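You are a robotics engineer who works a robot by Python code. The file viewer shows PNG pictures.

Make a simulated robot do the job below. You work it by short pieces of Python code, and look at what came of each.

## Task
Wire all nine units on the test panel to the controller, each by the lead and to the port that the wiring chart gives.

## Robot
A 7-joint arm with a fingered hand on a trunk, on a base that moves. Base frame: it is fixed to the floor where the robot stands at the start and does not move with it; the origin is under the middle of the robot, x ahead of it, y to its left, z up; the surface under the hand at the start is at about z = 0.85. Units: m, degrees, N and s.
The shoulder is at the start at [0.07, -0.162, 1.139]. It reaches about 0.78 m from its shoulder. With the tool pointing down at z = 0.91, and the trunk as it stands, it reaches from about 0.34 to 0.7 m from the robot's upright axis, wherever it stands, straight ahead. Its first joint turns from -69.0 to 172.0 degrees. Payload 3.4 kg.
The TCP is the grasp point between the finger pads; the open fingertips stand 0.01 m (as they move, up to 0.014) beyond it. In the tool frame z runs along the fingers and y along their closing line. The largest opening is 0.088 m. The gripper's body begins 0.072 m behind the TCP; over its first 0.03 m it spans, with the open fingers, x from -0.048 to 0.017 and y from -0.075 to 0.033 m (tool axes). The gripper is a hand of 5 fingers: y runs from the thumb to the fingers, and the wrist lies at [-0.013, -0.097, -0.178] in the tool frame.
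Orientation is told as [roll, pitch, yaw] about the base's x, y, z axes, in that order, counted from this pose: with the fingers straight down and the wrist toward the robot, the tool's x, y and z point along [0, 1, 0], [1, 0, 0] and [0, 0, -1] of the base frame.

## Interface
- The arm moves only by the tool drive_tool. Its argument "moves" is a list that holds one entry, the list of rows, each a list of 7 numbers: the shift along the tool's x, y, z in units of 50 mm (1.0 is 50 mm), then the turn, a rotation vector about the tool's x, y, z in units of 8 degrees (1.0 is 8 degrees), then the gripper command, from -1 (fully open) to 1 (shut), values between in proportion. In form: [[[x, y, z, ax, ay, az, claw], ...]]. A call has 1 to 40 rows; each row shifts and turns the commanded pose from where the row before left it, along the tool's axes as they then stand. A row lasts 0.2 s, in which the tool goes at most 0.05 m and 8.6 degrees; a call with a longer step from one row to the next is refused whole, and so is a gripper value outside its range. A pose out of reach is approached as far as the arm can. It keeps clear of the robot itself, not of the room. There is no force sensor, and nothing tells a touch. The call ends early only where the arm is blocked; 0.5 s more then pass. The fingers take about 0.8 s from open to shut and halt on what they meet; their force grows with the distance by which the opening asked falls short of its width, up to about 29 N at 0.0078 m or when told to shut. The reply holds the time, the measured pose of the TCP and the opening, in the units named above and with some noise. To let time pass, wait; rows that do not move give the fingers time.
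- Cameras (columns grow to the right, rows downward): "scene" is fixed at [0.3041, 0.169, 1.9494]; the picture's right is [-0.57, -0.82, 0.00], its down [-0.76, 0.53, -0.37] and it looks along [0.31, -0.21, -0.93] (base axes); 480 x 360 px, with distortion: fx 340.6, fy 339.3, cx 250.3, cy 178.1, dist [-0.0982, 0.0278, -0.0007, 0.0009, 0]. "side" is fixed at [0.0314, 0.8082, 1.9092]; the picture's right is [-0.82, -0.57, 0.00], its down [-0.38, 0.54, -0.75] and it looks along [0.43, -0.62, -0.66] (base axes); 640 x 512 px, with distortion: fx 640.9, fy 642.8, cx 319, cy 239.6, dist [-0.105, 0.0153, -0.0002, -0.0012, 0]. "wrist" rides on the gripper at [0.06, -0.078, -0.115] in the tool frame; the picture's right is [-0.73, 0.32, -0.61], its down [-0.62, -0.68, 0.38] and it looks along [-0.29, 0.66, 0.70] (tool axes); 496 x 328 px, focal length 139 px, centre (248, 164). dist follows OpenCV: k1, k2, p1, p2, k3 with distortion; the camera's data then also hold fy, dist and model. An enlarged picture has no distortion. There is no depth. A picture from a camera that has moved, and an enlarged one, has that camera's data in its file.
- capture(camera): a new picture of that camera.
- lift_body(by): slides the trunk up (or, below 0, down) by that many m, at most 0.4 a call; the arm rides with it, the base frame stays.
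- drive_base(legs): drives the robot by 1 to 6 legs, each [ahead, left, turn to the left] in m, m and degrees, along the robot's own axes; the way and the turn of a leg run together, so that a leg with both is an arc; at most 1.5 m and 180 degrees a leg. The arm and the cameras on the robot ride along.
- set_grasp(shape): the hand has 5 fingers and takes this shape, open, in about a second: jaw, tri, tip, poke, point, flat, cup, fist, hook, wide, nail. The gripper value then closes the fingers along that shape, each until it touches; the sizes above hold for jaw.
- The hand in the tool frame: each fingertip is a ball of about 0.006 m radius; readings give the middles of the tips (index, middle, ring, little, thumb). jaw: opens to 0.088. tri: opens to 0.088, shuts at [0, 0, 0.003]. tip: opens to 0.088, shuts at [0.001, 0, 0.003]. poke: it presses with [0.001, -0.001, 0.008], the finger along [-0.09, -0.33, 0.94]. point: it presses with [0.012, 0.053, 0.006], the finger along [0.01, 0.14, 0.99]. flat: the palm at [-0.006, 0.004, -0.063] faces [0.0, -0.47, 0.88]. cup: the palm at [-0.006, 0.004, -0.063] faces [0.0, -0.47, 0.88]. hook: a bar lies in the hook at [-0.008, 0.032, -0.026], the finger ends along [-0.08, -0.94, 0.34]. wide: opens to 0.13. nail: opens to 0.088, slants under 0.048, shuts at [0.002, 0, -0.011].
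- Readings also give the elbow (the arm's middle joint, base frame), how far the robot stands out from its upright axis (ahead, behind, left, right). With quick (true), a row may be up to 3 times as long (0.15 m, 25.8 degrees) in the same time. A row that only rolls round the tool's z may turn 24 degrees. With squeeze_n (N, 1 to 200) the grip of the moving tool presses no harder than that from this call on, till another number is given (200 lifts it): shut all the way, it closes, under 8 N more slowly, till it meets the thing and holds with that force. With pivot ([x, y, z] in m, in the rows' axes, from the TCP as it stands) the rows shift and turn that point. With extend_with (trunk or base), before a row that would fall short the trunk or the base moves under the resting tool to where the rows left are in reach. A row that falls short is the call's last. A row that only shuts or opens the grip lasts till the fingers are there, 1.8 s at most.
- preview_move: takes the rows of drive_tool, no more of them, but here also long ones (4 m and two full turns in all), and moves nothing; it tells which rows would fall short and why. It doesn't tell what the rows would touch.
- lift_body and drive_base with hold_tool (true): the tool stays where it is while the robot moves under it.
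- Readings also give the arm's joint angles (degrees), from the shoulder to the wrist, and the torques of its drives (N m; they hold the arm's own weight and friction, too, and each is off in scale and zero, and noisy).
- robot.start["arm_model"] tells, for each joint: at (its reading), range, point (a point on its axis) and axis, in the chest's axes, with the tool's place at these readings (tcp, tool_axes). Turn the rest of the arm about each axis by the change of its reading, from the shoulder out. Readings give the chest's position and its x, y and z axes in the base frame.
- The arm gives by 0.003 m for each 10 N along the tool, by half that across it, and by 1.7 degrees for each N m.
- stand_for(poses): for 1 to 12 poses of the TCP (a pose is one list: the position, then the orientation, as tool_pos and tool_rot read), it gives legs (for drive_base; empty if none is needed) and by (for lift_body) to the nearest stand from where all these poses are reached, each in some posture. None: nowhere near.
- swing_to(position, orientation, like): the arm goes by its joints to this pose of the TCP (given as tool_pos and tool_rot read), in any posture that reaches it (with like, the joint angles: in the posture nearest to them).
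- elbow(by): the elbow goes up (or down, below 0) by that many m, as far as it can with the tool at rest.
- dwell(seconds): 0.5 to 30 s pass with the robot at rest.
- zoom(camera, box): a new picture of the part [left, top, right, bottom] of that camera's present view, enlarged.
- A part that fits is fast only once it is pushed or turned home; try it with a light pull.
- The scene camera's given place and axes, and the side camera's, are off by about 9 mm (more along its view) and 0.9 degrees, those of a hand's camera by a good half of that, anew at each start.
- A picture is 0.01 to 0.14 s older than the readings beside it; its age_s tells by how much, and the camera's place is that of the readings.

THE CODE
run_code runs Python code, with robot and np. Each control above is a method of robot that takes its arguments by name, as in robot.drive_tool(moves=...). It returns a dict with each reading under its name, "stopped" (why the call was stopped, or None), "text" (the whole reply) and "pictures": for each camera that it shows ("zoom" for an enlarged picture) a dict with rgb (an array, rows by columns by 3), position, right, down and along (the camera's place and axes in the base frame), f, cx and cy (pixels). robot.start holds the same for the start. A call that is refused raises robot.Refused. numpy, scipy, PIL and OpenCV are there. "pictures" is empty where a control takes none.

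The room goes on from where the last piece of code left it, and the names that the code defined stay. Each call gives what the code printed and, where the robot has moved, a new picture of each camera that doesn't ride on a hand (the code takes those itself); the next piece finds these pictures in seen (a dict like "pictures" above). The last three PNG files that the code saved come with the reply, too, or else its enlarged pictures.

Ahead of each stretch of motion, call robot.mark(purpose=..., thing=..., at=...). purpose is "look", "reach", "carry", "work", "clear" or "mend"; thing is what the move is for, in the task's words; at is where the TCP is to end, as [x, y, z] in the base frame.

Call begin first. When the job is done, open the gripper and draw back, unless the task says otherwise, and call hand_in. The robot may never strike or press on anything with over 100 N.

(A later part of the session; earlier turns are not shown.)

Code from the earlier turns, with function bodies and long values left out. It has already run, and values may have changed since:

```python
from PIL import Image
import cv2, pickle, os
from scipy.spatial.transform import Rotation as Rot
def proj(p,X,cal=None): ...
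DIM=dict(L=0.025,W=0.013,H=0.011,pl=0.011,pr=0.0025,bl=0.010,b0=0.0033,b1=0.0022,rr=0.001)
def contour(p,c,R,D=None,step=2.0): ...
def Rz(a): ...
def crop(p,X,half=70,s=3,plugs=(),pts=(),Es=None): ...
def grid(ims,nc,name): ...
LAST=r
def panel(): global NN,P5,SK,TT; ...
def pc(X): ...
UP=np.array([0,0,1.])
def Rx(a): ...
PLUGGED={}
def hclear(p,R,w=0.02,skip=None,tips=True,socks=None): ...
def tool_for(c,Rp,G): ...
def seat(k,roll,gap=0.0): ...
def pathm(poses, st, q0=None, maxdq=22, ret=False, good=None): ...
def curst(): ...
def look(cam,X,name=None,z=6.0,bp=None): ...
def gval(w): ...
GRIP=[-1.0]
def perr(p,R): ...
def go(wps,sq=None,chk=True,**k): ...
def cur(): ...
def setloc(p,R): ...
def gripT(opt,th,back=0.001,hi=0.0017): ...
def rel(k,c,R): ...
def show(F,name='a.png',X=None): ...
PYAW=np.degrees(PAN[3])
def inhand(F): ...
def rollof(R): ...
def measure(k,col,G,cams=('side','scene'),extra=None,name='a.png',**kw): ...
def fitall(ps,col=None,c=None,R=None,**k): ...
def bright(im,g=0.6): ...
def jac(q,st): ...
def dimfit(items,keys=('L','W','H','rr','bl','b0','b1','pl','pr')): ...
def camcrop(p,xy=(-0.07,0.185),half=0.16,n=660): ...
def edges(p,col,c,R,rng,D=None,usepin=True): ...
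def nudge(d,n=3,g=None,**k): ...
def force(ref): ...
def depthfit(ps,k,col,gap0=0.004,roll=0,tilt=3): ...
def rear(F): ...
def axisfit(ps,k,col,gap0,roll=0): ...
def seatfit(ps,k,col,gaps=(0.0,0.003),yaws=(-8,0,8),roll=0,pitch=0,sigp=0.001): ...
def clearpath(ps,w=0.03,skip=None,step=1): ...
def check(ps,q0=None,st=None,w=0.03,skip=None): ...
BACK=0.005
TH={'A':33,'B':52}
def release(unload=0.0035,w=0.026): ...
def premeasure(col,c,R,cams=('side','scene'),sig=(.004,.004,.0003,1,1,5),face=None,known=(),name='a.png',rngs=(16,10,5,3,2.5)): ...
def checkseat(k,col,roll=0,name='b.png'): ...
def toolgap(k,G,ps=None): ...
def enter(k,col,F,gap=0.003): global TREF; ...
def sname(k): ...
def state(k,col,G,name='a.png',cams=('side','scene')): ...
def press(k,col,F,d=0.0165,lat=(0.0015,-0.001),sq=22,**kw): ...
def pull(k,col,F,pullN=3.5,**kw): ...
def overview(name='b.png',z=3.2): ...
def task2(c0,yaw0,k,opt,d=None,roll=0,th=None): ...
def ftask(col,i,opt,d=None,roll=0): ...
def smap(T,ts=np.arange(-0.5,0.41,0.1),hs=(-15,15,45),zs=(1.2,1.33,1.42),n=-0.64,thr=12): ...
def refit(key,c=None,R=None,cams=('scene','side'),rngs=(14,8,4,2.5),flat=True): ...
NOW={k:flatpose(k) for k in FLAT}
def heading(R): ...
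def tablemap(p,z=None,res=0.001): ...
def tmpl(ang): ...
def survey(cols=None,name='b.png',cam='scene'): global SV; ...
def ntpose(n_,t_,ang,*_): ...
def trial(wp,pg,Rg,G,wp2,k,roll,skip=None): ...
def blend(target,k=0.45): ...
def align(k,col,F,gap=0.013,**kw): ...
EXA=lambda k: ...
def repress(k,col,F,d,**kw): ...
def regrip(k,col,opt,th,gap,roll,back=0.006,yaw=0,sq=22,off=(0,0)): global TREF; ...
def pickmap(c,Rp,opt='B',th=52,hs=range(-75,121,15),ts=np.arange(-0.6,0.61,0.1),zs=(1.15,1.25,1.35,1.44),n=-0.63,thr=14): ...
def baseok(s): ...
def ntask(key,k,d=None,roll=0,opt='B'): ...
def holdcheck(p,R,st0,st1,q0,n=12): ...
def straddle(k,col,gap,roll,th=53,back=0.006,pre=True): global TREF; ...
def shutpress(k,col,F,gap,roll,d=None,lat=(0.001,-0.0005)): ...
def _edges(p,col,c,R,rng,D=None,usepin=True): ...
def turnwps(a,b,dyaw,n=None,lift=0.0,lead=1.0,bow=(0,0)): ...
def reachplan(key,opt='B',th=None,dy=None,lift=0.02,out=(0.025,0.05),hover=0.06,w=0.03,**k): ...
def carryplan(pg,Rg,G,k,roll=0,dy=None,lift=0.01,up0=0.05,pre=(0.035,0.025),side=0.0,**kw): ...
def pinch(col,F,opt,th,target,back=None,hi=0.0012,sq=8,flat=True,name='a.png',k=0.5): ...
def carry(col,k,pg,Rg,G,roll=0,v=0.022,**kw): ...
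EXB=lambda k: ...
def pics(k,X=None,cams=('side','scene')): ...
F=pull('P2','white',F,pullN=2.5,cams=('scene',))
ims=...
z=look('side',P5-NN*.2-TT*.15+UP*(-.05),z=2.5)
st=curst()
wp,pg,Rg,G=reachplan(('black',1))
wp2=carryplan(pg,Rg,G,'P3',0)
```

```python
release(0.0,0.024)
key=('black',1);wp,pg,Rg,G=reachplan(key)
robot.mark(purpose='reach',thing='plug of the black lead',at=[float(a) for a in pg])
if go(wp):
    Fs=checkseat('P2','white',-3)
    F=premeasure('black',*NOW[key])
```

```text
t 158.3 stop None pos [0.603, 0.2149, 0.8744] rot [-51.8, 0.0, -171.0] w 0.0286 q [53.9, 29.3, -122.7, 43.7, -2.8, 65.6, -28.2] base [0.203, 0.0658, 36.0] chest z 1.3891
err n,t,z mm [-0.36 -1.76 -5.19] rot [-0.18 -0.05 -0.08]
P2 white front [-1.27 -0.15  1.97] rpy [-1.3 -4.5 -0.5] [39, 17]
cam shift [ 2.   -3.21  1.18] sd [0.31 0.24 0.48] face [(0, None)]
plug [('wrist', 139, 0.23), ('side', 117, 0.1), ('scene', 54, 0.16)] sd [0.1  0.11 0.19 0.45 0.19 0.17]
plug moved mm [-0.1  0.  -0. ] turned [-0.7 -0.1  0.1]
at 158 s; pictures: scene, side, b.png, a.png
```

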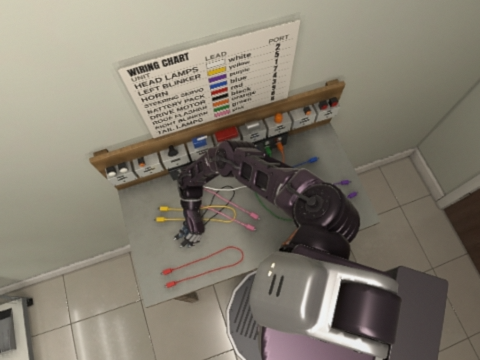

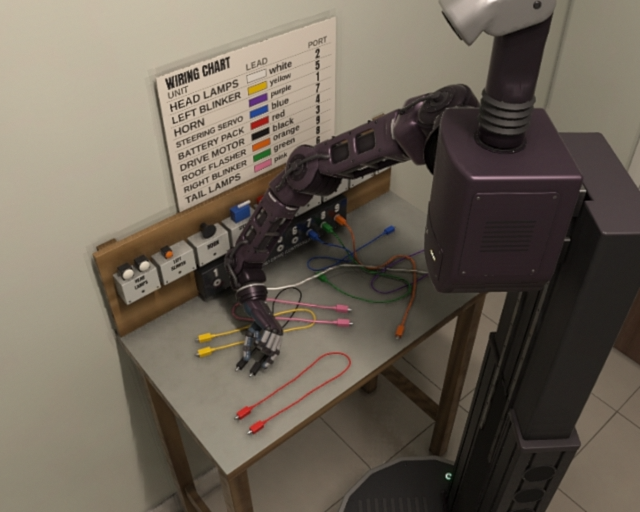

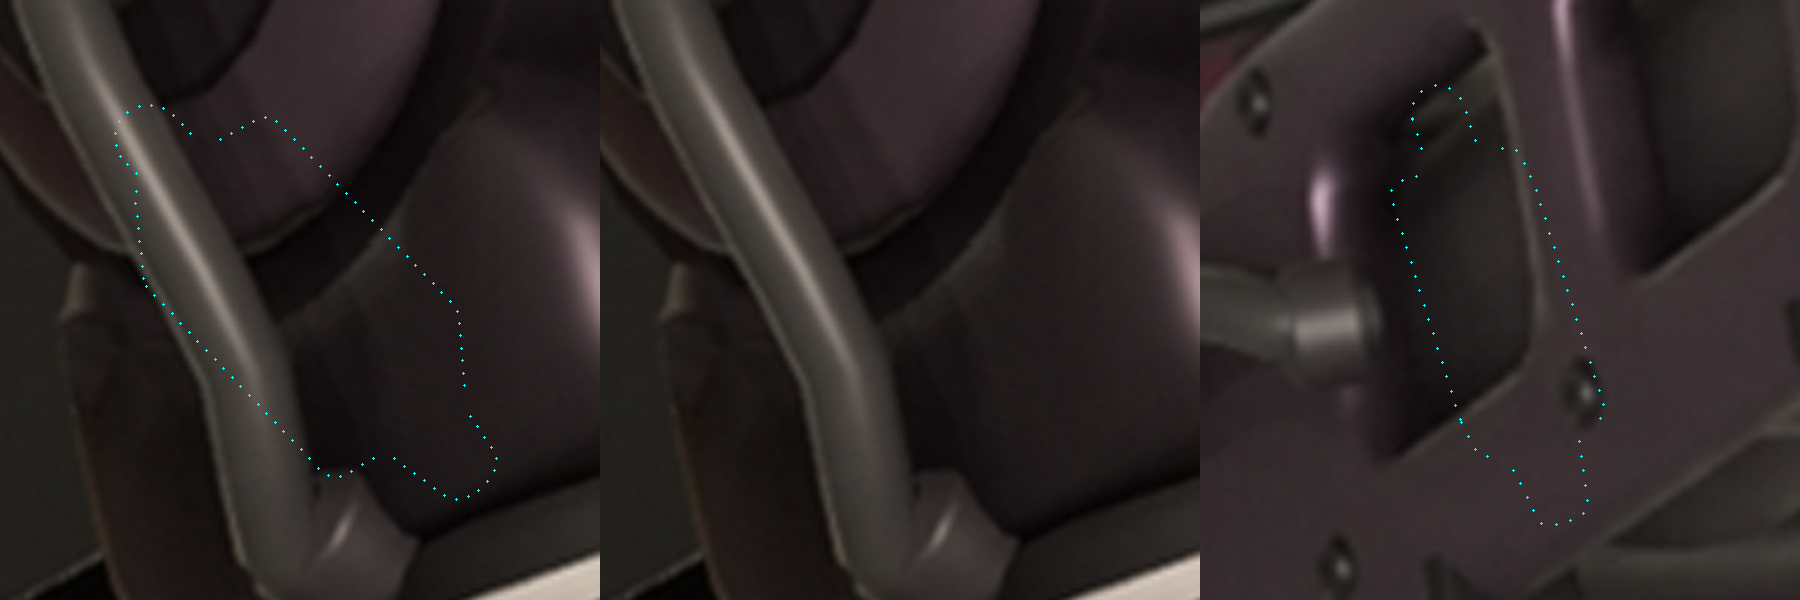

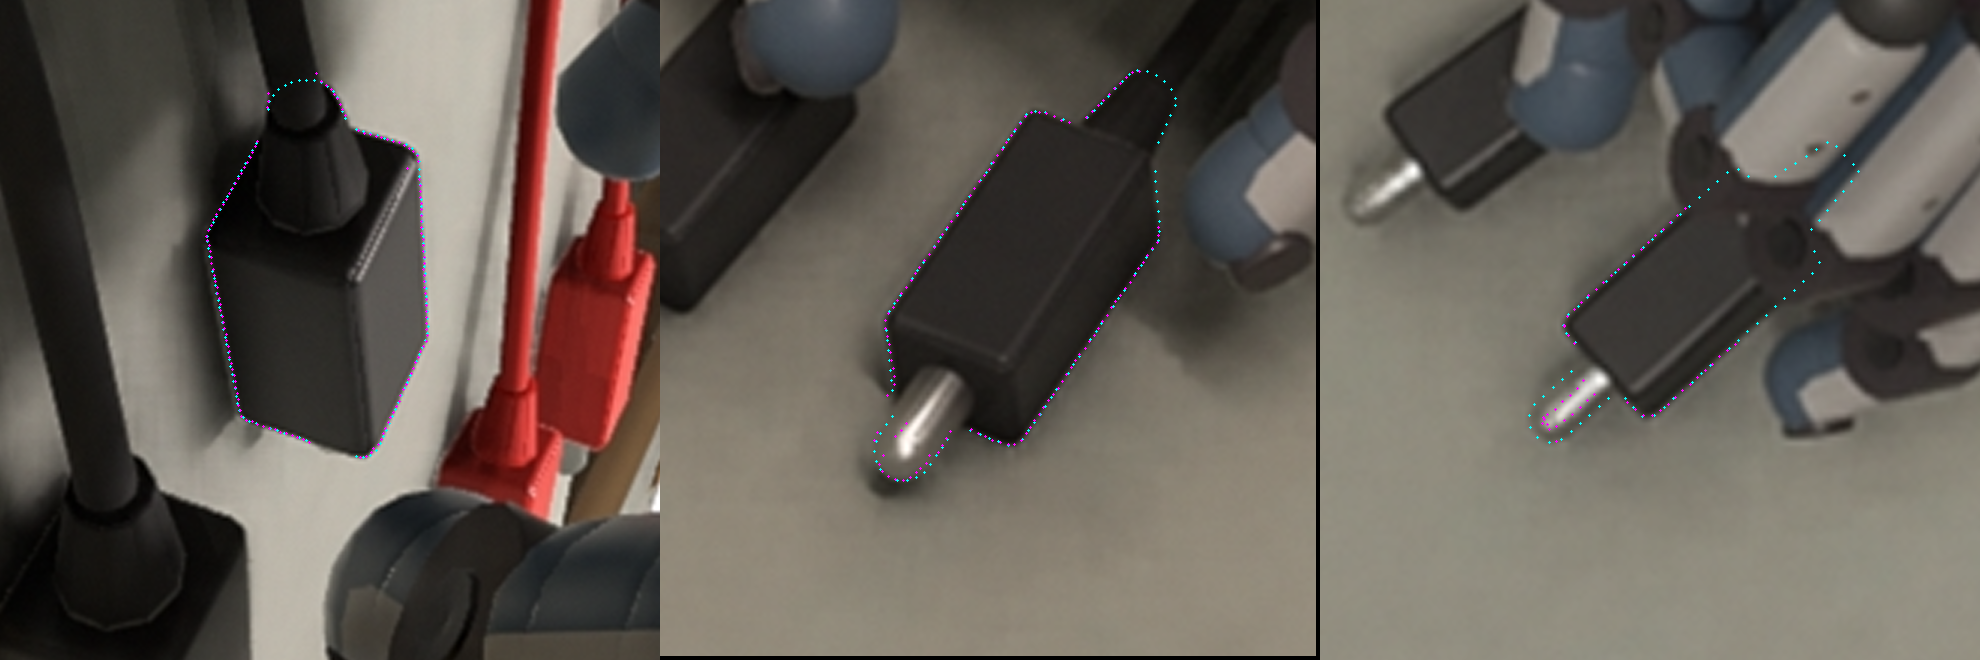

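```python
perr(*wp[-1][:2]);print(pc(cur()[0]),pc(wp[-1][0]))
```

```text
err n,t,z mm [ 1.62  0.6  -3.45] rot [-0.15 -0.06 -0.09]
[-0.2117 -0.2246  0.8767] [-0.2133 -0.2251  0.8801]
at 158 s; pictures: none, as the robot has not moved
```

```python
GRIP[0]=gval(0.023)
pg,Rg,G,ok=pinch('black',F,'B',TH['B'],wp[-1],k=0.95);print(ok)
```

```text
t 161.4 stop None pos [0.6014, 0.2157, 0.8611] rot [-51.8, 0.1, -171.0] w 0.0105 q [50.8, 26.1, -121.8, 36.6, -2.4, 68.4, -29.2] base [0.203, 0.0658, 36.0] chest z 1.3891
tips [0.0014, 0.0112, 0.0035] [0.0003, -0.0101, 0.0015]
in hand vs plan mm [-2.  -0.9  0.1] turned [-8.7 -2.1 -7.8] [56]
True
at 161 s; pictures: scene, side, a.png
```

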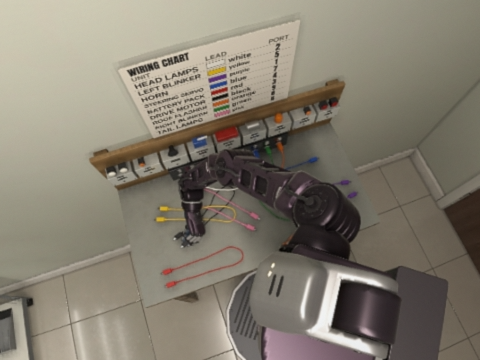

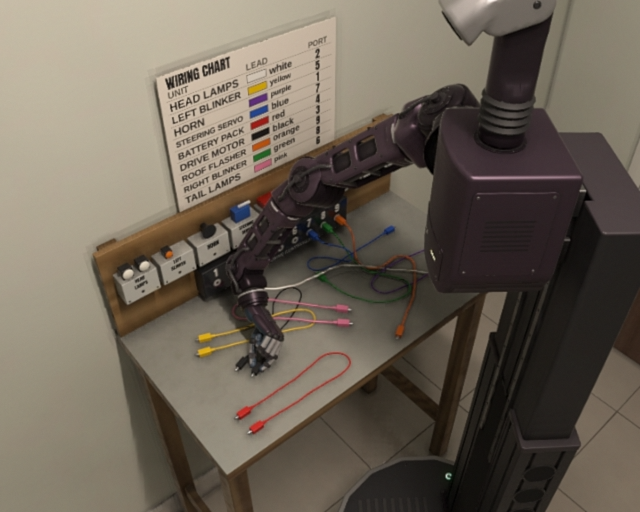

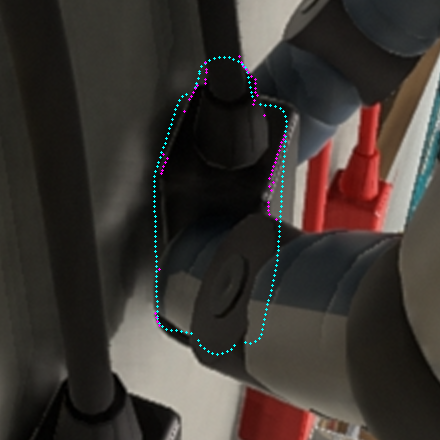

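```python
G0=gripT('B',TH['B'],BACK,0.0012);c0=pg+Rg@G0[0];R0=Rg@G0[1]
ps=[look('wrist',c0,z=5),look('side',c0),look('scene',c0)]
def bright(im,g=.5):return (255*(im/255.)**g).astype(np.uint8)
grid([bright(crop(ps[0],c0,110,3,[(c0,R0)])),bright(crop(ps[1],c0,82,4,[(c0,R0)])),bright(crop(ps[2],c0,66,5,[(c0,R0)]))],3,'a.png')
```

```text
at 161 s; pictures: a.png
```

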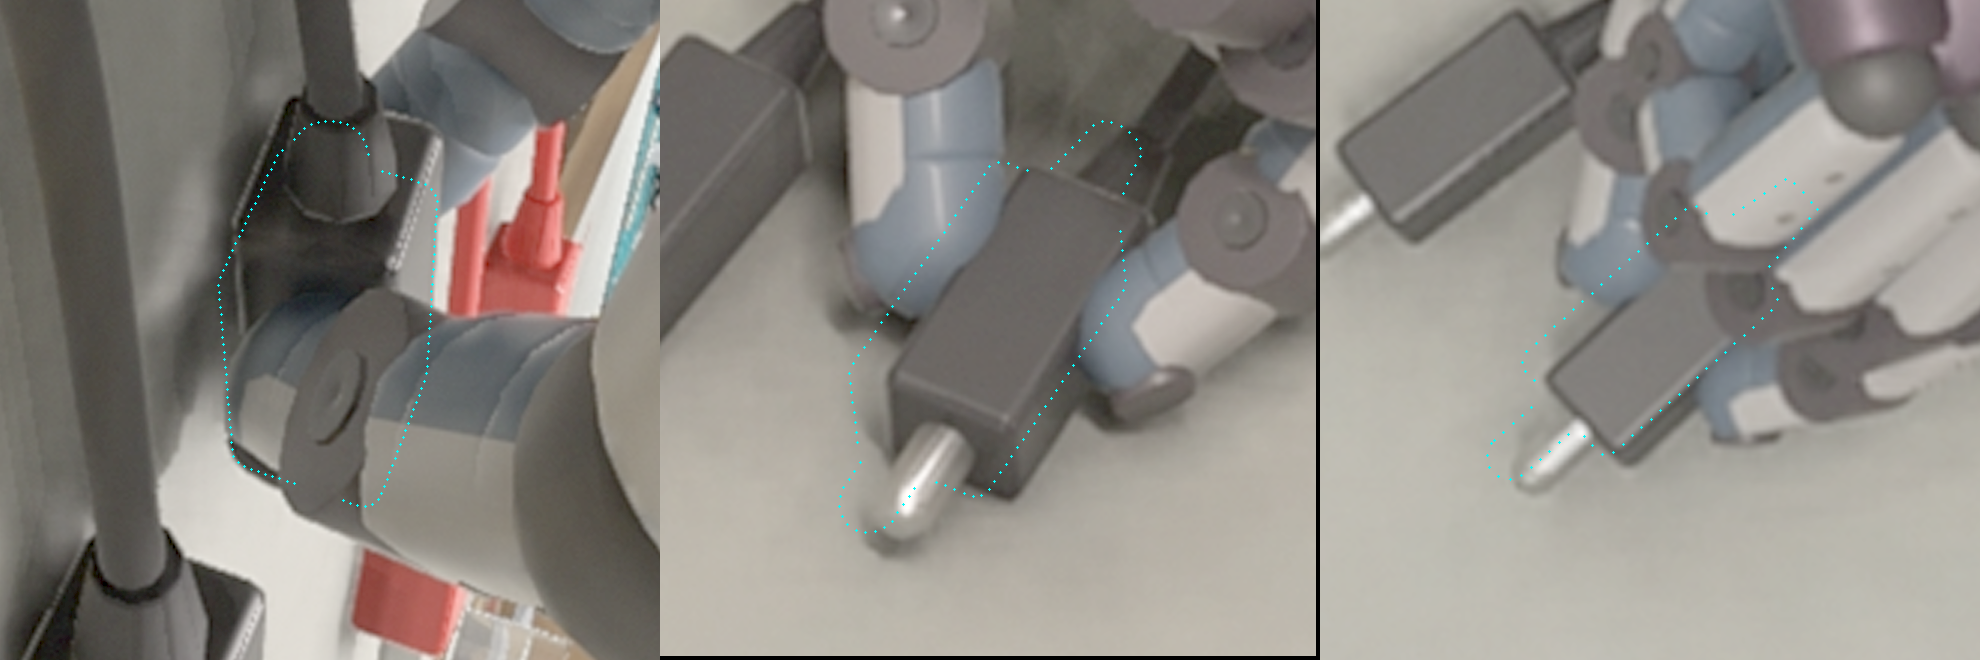

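```python
print('pg',pg,'read',LAST['tool_pos'],'c0',pc(c0),'was',pc(F['c']))
Ff=fitall(ps[1:],'black',c0-NN*.003,R0,sig=(.003,.003,.0004,4,2,6),rngs=(12,8,4,2.5));print(pc(Ff['c']),Rot.from_matrix(R0.T@Ff['R']).as_euler('xyz',degrees=True))
F2=fitall(ps,'black',Ff['c'],Ff['R'],sig=(.0004,.0004,.0004,2,1,1),rngs=(16,10,6,4,2.5),npos=.002,front=1)
G=inhand(F2);print('tool',F2['tool'][0],'in hand vs plan',((G[0]-G0[0])@G0[1]*1e3).round(1),Rot.from_matrix(G0[1].T@G[1]).as_euler('xyz',degrees=True).round(1))
def show(F,name='a.png',X=None,g=.7):
    ims=[];hs={'wrist':(110,3),'side':(82,4),'scene':(66,5)};seen_=set()
    for p,E in F['Es']:
        if p['cam'] in seen_:continue
        seen_.add(p['cam']);ims.append(bright(crop(p,F['c']+F['R'][:,0]*.006,*hs[p['cam']],[(F['c'],F['R'])],Es=E),g))
    grid(ims,3,name)
show(F2,g=.5)
```

```text
pg [0.6022 0.2134 0.8621] read [0.6014, 0.2157, 0.8611] c0 [-0.2148 -0.2315  0.8584] was [-0.2148 -0.2315  0.8584]
plug [('side', 118, 0.29), ('scene', 78, 0.26)] sd [0.11 0.11 0.21 0.75 0.59 0.29]
[-0.217  -0.2297  0.8584] [-2.8054 -1.0134  1.7113]
cam shift [1.86 0.04 0.58] sd [0.33 0.29 1.39] face [(0, None)]
plug [('wrist', 72, 0.27), ('side', 103, 0.19), ('scene', 53, 0.19)] sd [0.11 0.11 0.2  0.6  0.35 0.22]
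tool [0.6009 0.2145 0.8615] in hand vs plan [-1.9  1.7  0.7] [-3.2 -1.1  1.8]
at 161 s; pictures: a.png
```

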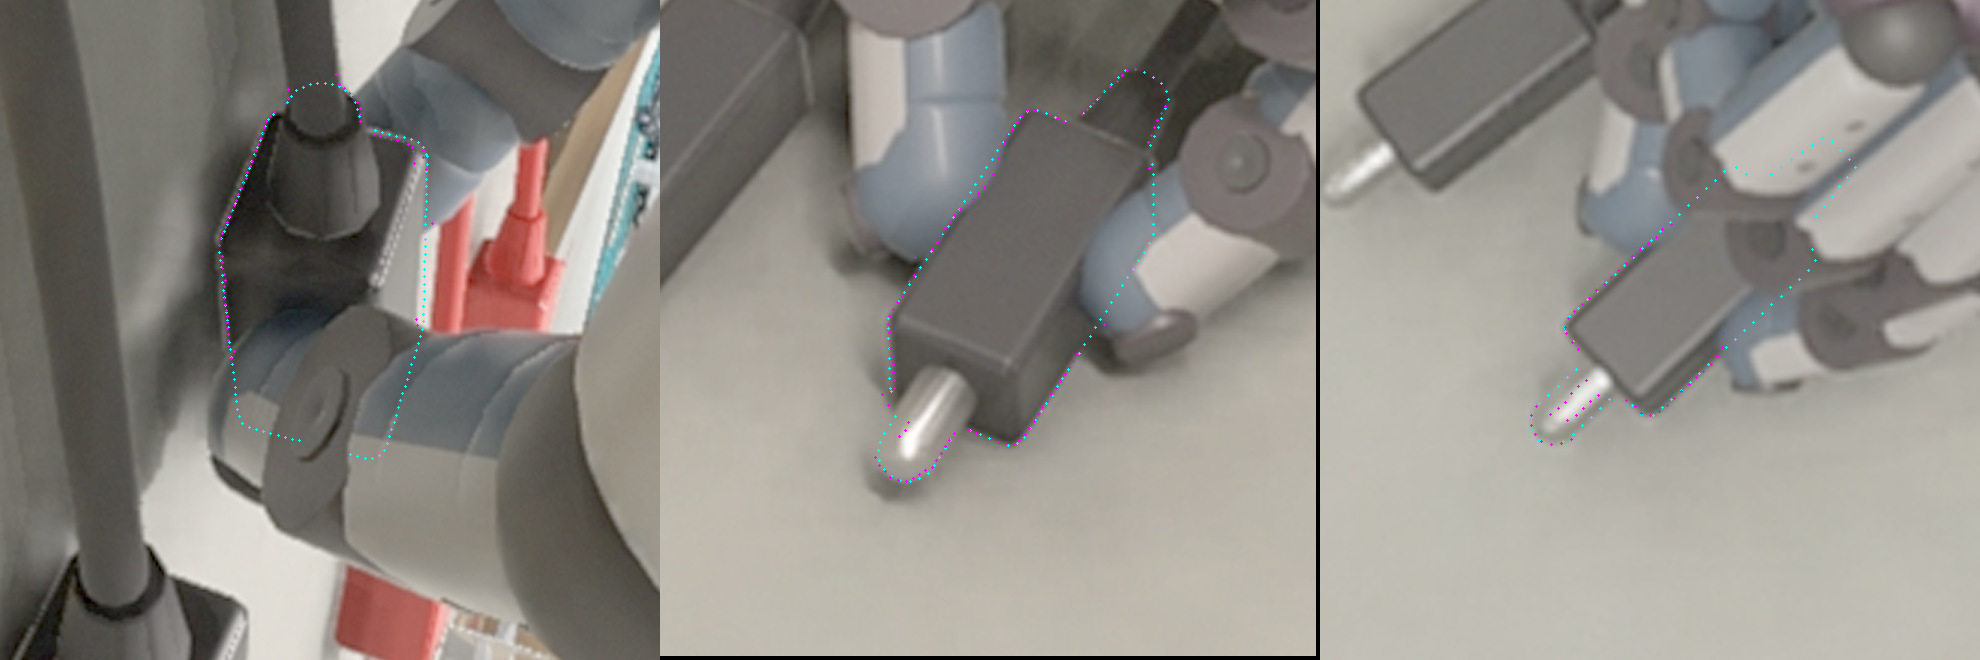

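```python
setloc(*F2['tool']);pg,Rg=F2['tool']
print([ (ro,np.round(hclear(*tool_for(*seat('P3',ro),G),w=.012),4)) for ro in (-10,-5,0,5,10)])
F=carry('black','P3',pg,Rg,G,roll=0,up0=0.06,lift=0.015)
```

```text
[(-10, array([0.0092, 5.    ])), (-5, array([0.0092, 5.    ])), (0, array([0.0092, 5.    ])), (5, array([0.0092, 5.    ])), (10, array([0.0092, 5.    ]))]
rows 23 clear 0.0049 sphere 22 row 0 margin 16 [  39.   60. -108.   94.  135.   57. -104.]
t 166.4 stop None pos [0.7378, 0.0361, 0.9052] rot [-50.6, -3.2, 73.6] w 0.0108 q [-17.2, 12.6, 13.7, 93.8, 31.7, -18.7, -78.7] base [0.203, 0.0658, 36.0] chest z 1.3901
err n,t,z mm [-0.5  -0.93 -1.47] rot [0.12 0.15 0.5 ]
cam shift [-0.13 -0.7   0.48] sd [0.2  0.23 0.14] face [(292, 0.18), (385, 0.37), (298, 0.18)]
plug [('wrist', 81, 0.43), ('side', 35, 0.54), ('scene', 19, 0.23), ('wrist', 53, 0.31), ('wrist', 22, 0.31)] sd [0.2  0.09 0.11 0.89 0.39 0.53]
tip rel. socket n,t,z mm [-8.65  1.62 -0.21] roll,pitch,yaw [-0.1 -1.1 -4.6]
in hand moved mm [ 1.86  1.07 -0.52] turned [-0.1 -1.3 -5. ] tips [0.0014, 0.0112, 0.0035] [0.0011, -0.009, 0.002]
at 166 s; pictures: scene, side, a.png
```

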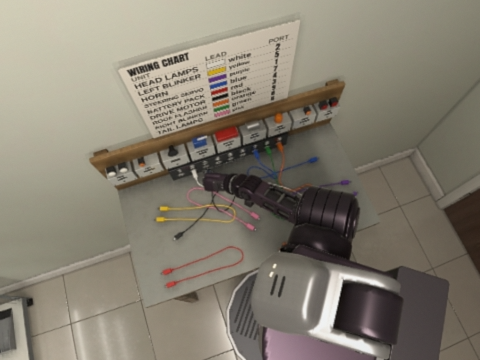

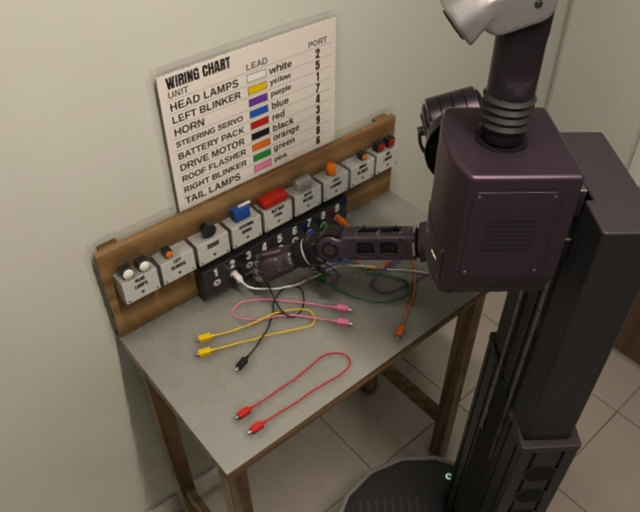

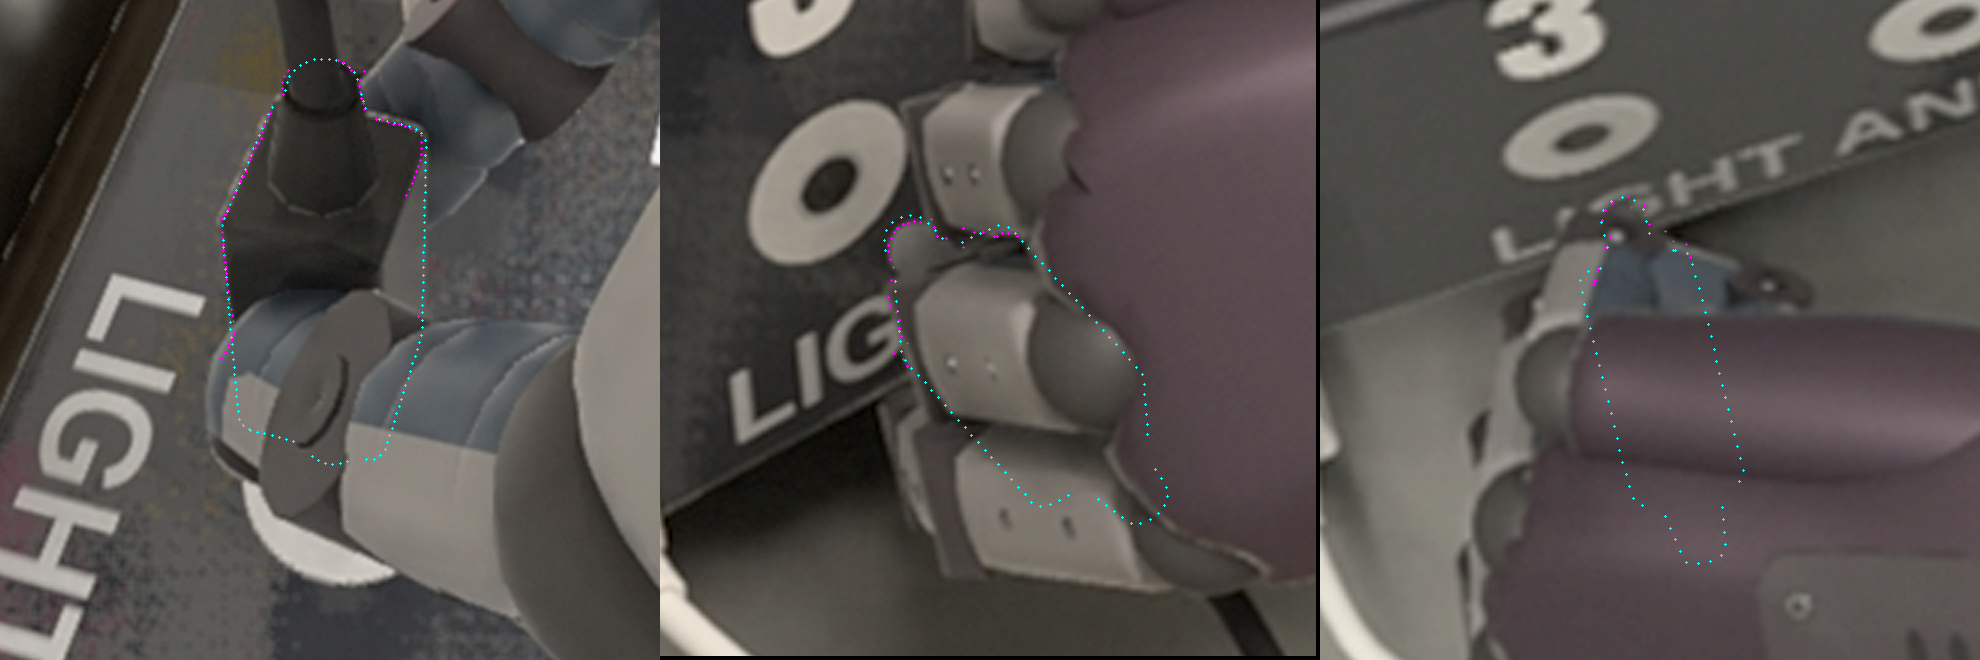

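```python
print(LAST['elbow'],pc(np.array(LAST['elbow'])))
Fs=checkseat('P2','white',-3)
def wire(p,X,half,s,c,R,g=.5,lo=0,hi=255,draw=True):
    u=proj(p,X);M=np.array([[s,0,half*s-s*u[0]],[0,s,half*s-s*u[1]]]);n=int(2*half*s)
    im=cv2.warpAffine(p['rgb'],M,(n,n),flags=cv2.INTER_CUBIC);im=(255*np.clip((im.astype(float)-lo)/(hi-lo),0,1)**g).astype(np.uint8)
    T=lambda q:tuple(int(round(a)) for a in M@np.r_[q,1])
    if draw:
        h=np.array([DIM['L'],DIM['W'],DIM['H']])/2
        for sx in(-1,1):
            for sy in(-1,1):
                for sz in(-1,1):cv2.drawMarker(im,T(proj(p,c+R@(h*[sx,sy,sz]))),(0,255,255) if sx<0 else (255,255,0),cv2.MARKER_CROSS,9,1)
        for row in contour(p,c,R,step=3):cv2.circle(im,T(row[4:6]),1,(0,255,0),-1)
    return im,M
print(DIM)
w_=F['ps'][0];im1,M1=wire(w_,F['c'],90,5,F['c'],F['R'],g=.7,hi=110);im2,M2=wire(F['ps'][1],F['c']+F['R'][:,0]*.016,45,10,F['c'],F['R'],g=.7,hi=160)
Image.fromarray(np.hstack([im1,im2])).save('a.png')
```

```text
[0.3478, -0.1201, 1.0961] [-0.3717  0.1633  1.0961]
P2 white front [-1.22 -0.86  1.3 ] rpy [-2.  -3.3  1.6] [100, 69]
{'L': 0.0257, 'W': 0.0128, 'H': 0.0117, 'pl': 0.0098, 'pr': 0.0025, 'bl': 0.0093, 'b0': 0.0038, 'b1': 0.0024, 'rr': 0.0014}
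at 166 s; pictures: b.png, a.png
```

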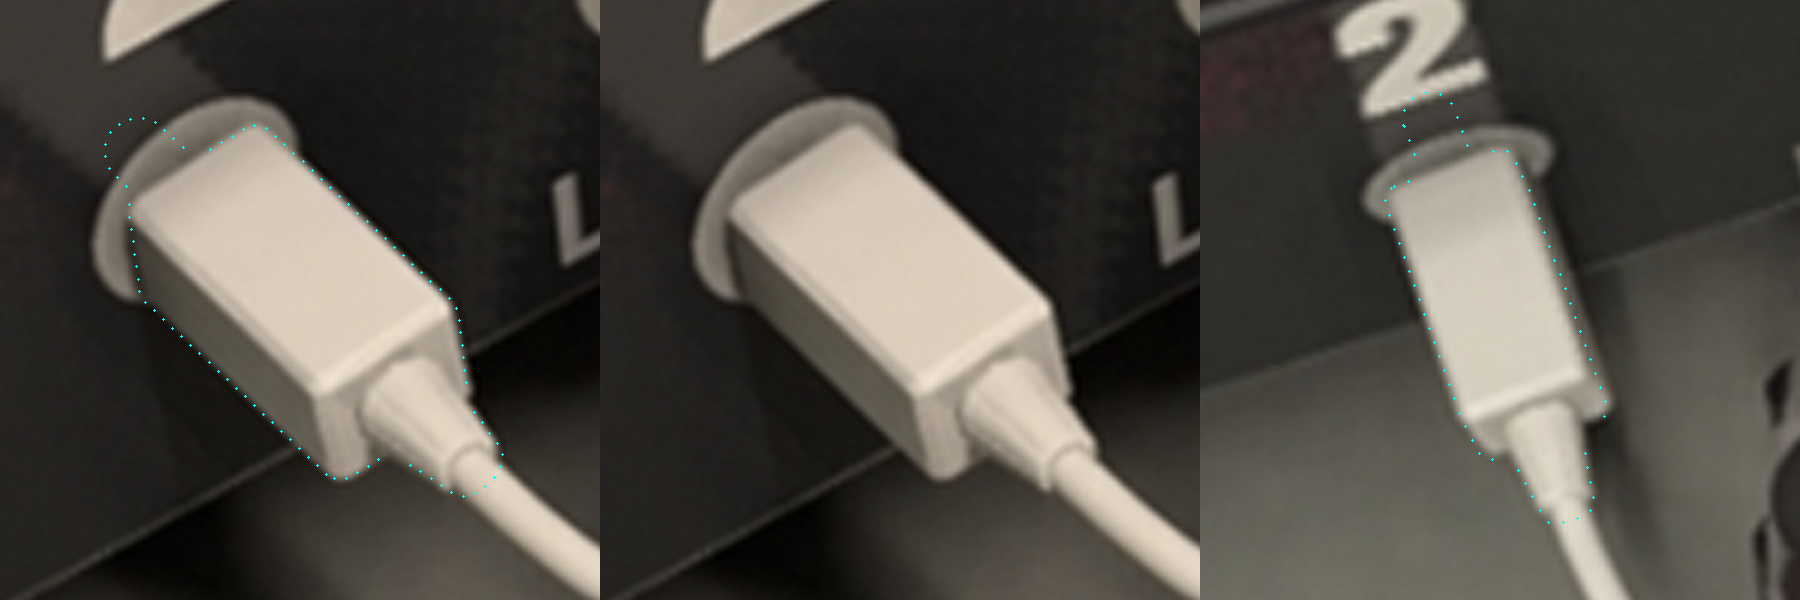

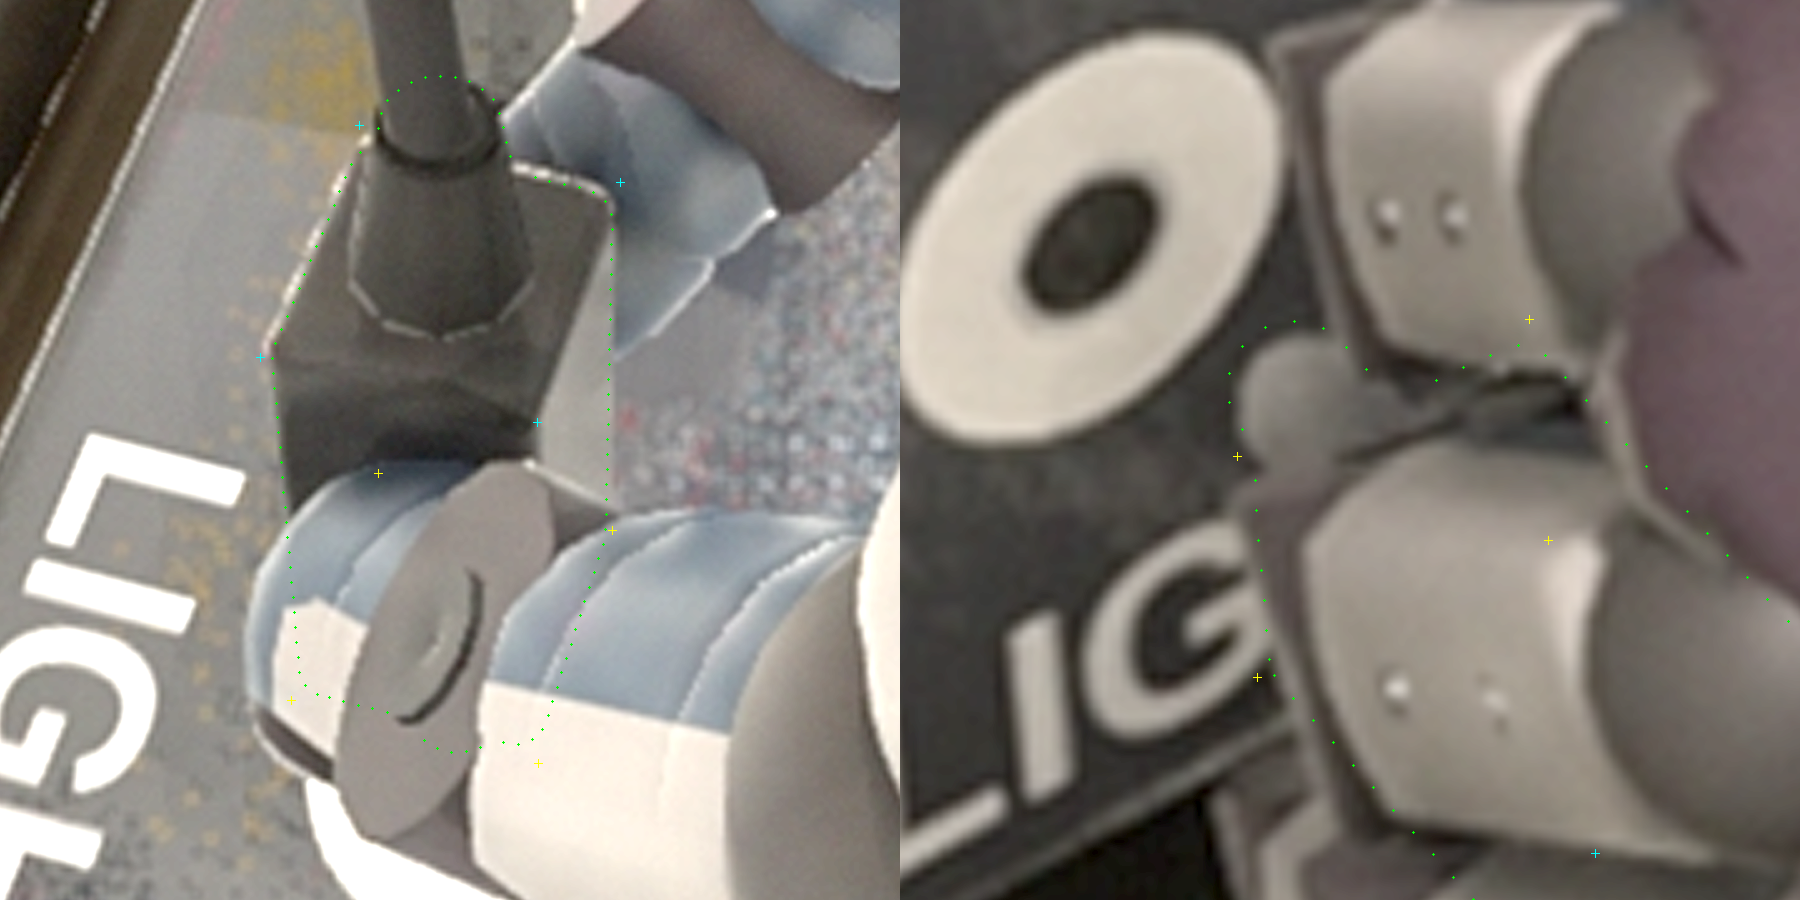

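```python
def checkseat(k,col,roll=0,name='b.png',cams=('side','scene'),ret=False):
    c,R=seat(k,roll,0.0005);ps=[look(cm,c) for cm in cams];F=fitall(ps,col,c,R,sig=(.002,.00012,.00012,15,.7,.7),rngs=(8,5,3,2.5),quiet=True)
    d=(pc(F['c']+F['R'][:,0]*DIM['L']/2)-pc(SK[k]))*1e3;print(k,col,'front',d.round(2),'rpy',Rot.from_matrix(Rz(-PYAW)@F['R']).as_euler('xyz',degrees=True).round(1),[len(E) for p,E in F['Es']])
    F['ims']=[bright(crop(ps[0],c,60,5,[(F['c'],F['R'])]),.75),bright(crop(ps[0],c,60,5),.75),bright(crop(ps[-1],c,50,6,[(F['c'],F['R'])]),.75)]
    if name:grid(F['ims'],3,name)
    return F
Fs=checkseat('P2','white',-3)
uncrop=lambda M,q:(np.array(q,float)-M[:,2])/M[0,0]
tipc=np.array([DIM['L']/2+DIM['pl']-DIM['pr'],0,0]);print(M2@np.r_[proj(F['ps'][1],F['c']+F['R']@tipc),1])
ps=[F['ps'][0]]+F['ps'][3:]
F3=fitall(ps,'black',F['c'],F['R'],sig=(.001,.001,.001,4,3,3),rngs=(3,2.5),pts=[(F['ps'][1],tipc,uncrop(M2,(409,402)))]);rel('P3',F3['c'],F3['R'])
im1,M1=wire(w_,F3['c'],90,5,F3['c'],F3['R'],g=.7,hi=110);im2,_=wire(F['ps'][1],F['c']+F['R'][:,0]*.016,45,10,F3['c'],F3['R'],g=.7,hi=160)
Image.fromarray(np.hstack([im1,im2])).save('a.png')
```

```text
P2 white front [-0.72 -0.22  0.21] rpy [-4.6 -1.1  0.3] [98, 69]
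[393.1666 387.0247]
cam shift [-0.08 -0.73  0.46] sd [0.19 0.24 0.15] face [(292, 0.17), (392, 0.35), (298, 0.17)]
plug [('wrist', 83, 0.29), ('wrist', 54, 0.27), ('wrist', 28, 0.25)] sd [0.26 0.11 0.09 0.57 0.3  0.51]
tip rel. socket n,t,z mm [-9.57  1.57 -0.04] roll,pitch,yaw [ 0.5 -0.9 -3.4]
at 166 s; pictures: b.png, a.png
```

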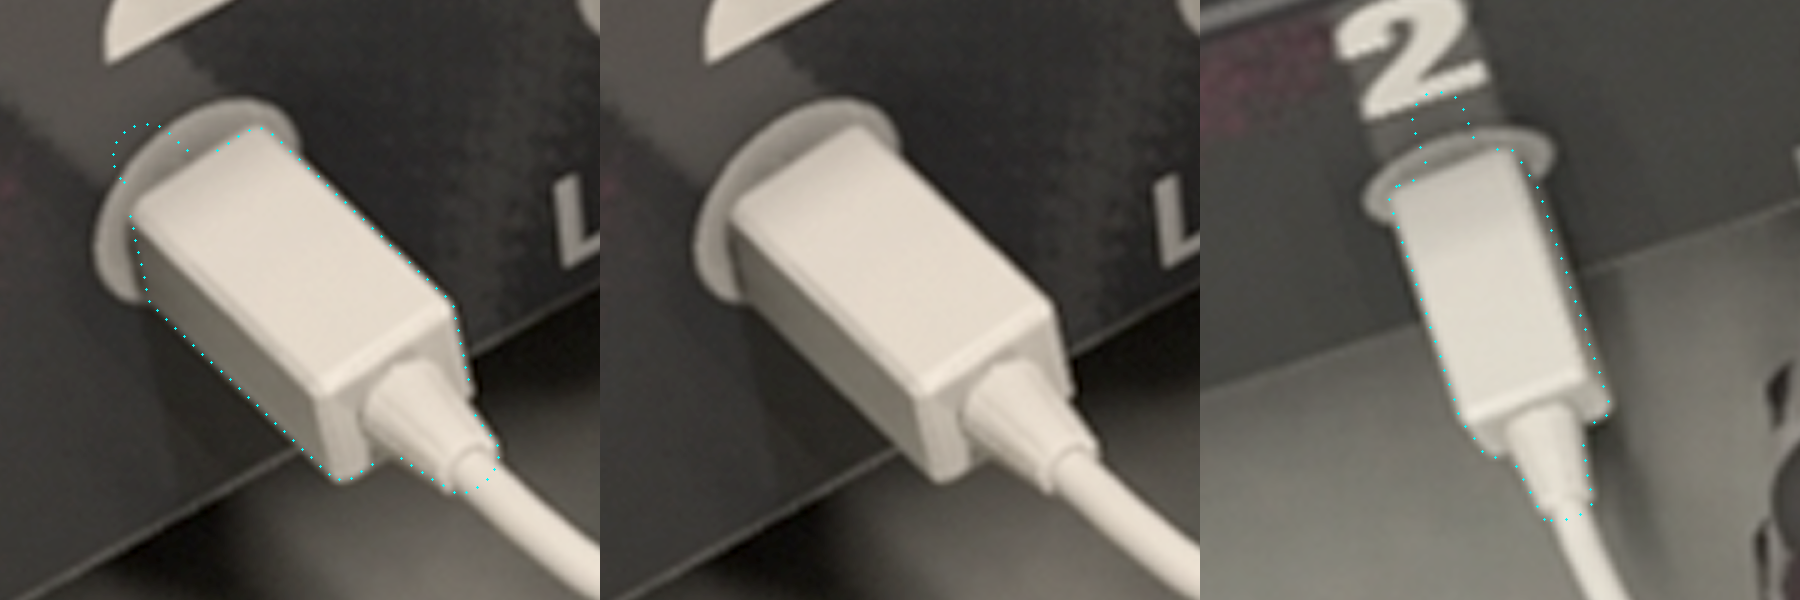

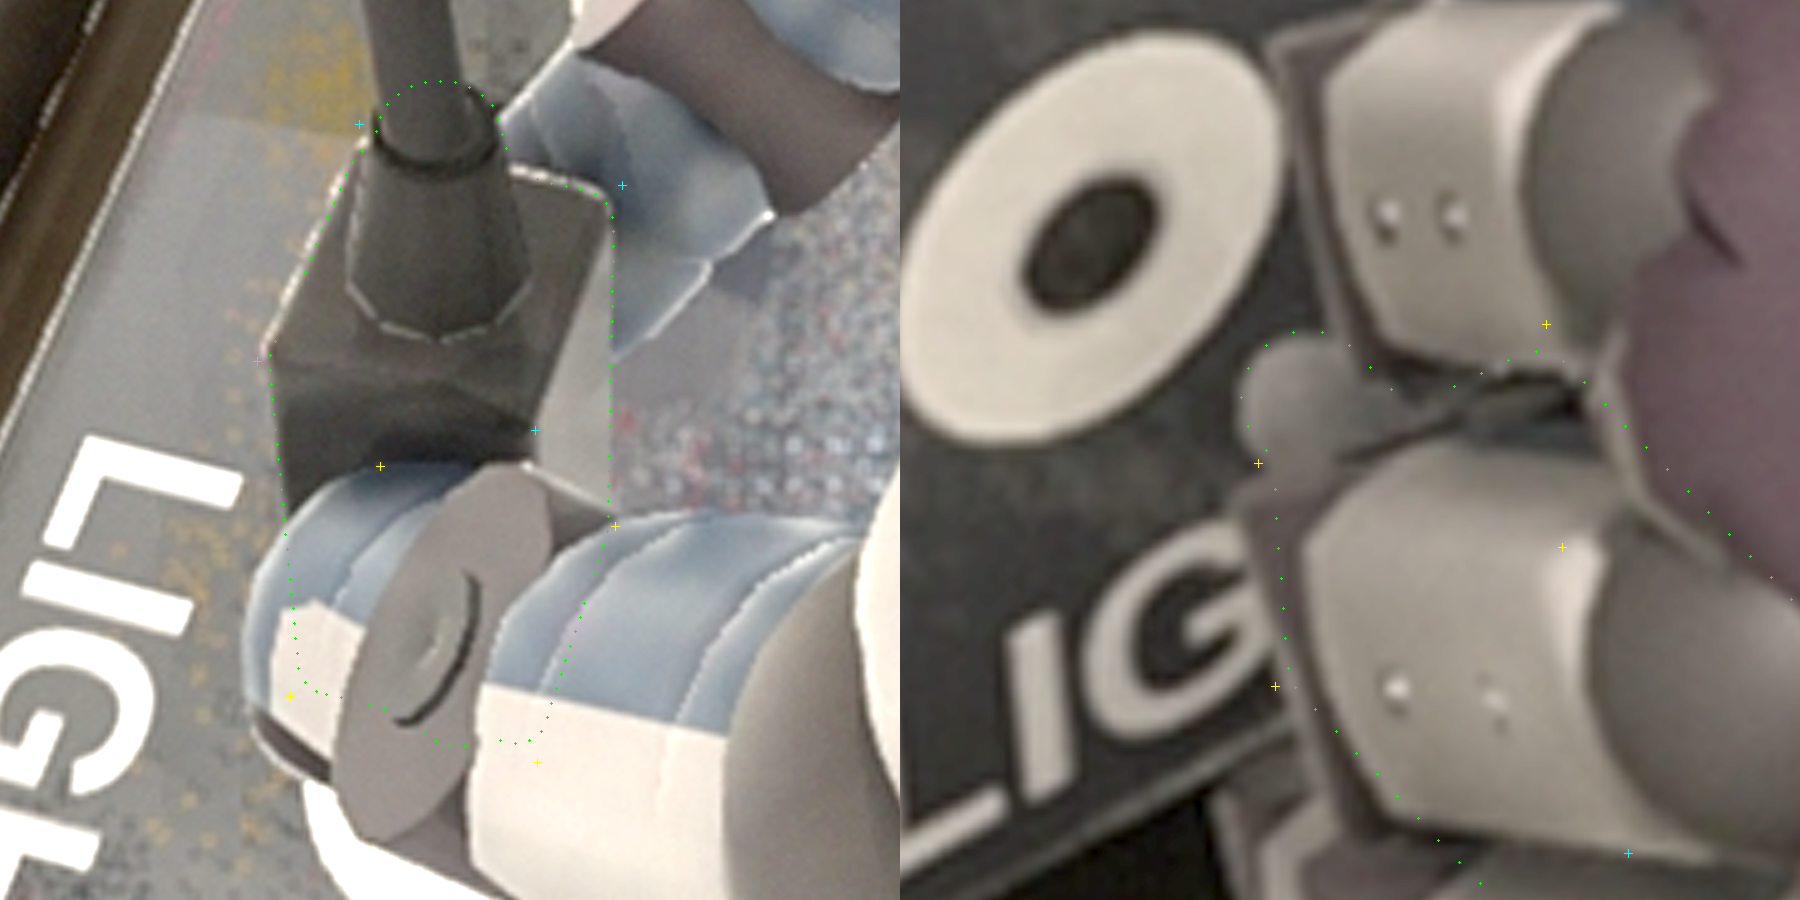

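```python
G,ro=enter('P3','black',F3)
def state(k,col,G,name='a.png',cams=('side','scene'),rngs=None):
    ps=pics(k,cams=cams);p,R,d=toolgap(k,G,[q for q in ps if q['cam']=='wrist'])
    F=fitall(ps,col,p+R@G[0],R@G[1],sig=(.0015,.001,.001,6,4,4),rngs=rngs or ((12,8,4,2.5) if col!='black' else (6,4,2.5)),quiet=True,front=0.006);F['ps']=ps
    F['d']=(pc(F['c']+F['R'][:,0]*DIM['L']/2)-pc(SK[k]))*1e3;F['rpy']=Rot.from_matrix(Rz(-PYAW)@F['R']).as_euler('xyz',degrees=True);F['hd']=d
    print('front by sight',F['d'].round(2),'rpy',F['rpy'].round(1),[len(E) for p,E in F['Es']]);show(F,name,g=.5 if col=='black' else .75);setloc(*F['tool']);return F
F=state('P3','black',G,cams=('side',))
```

```text
t 168.0 stop None pos [0.7515, 0.0326, 0.9085] rot [-49.6, -3.4, 76.6] w 0.0104 q [-16.0, 19.2, 10.6, 91.2, 39.6, -18.5, -80.3] base [0.2029, 0.0658, 36.0] chest z 1.3909
force [ 6.   1.5 -0.3] tips [0.0012, 0.0102, 0.0036] [0.002, -0.0091, 0.0019]
front by hand n,t,z [-4.57 -2.    1.9 ]
front by sight [-4.99 -0.64  1.48] rpy [ 1.4  1.6 -3.9] [80, 26, 39, 35]
at 168 s; pictures: scene, side, a.png
```

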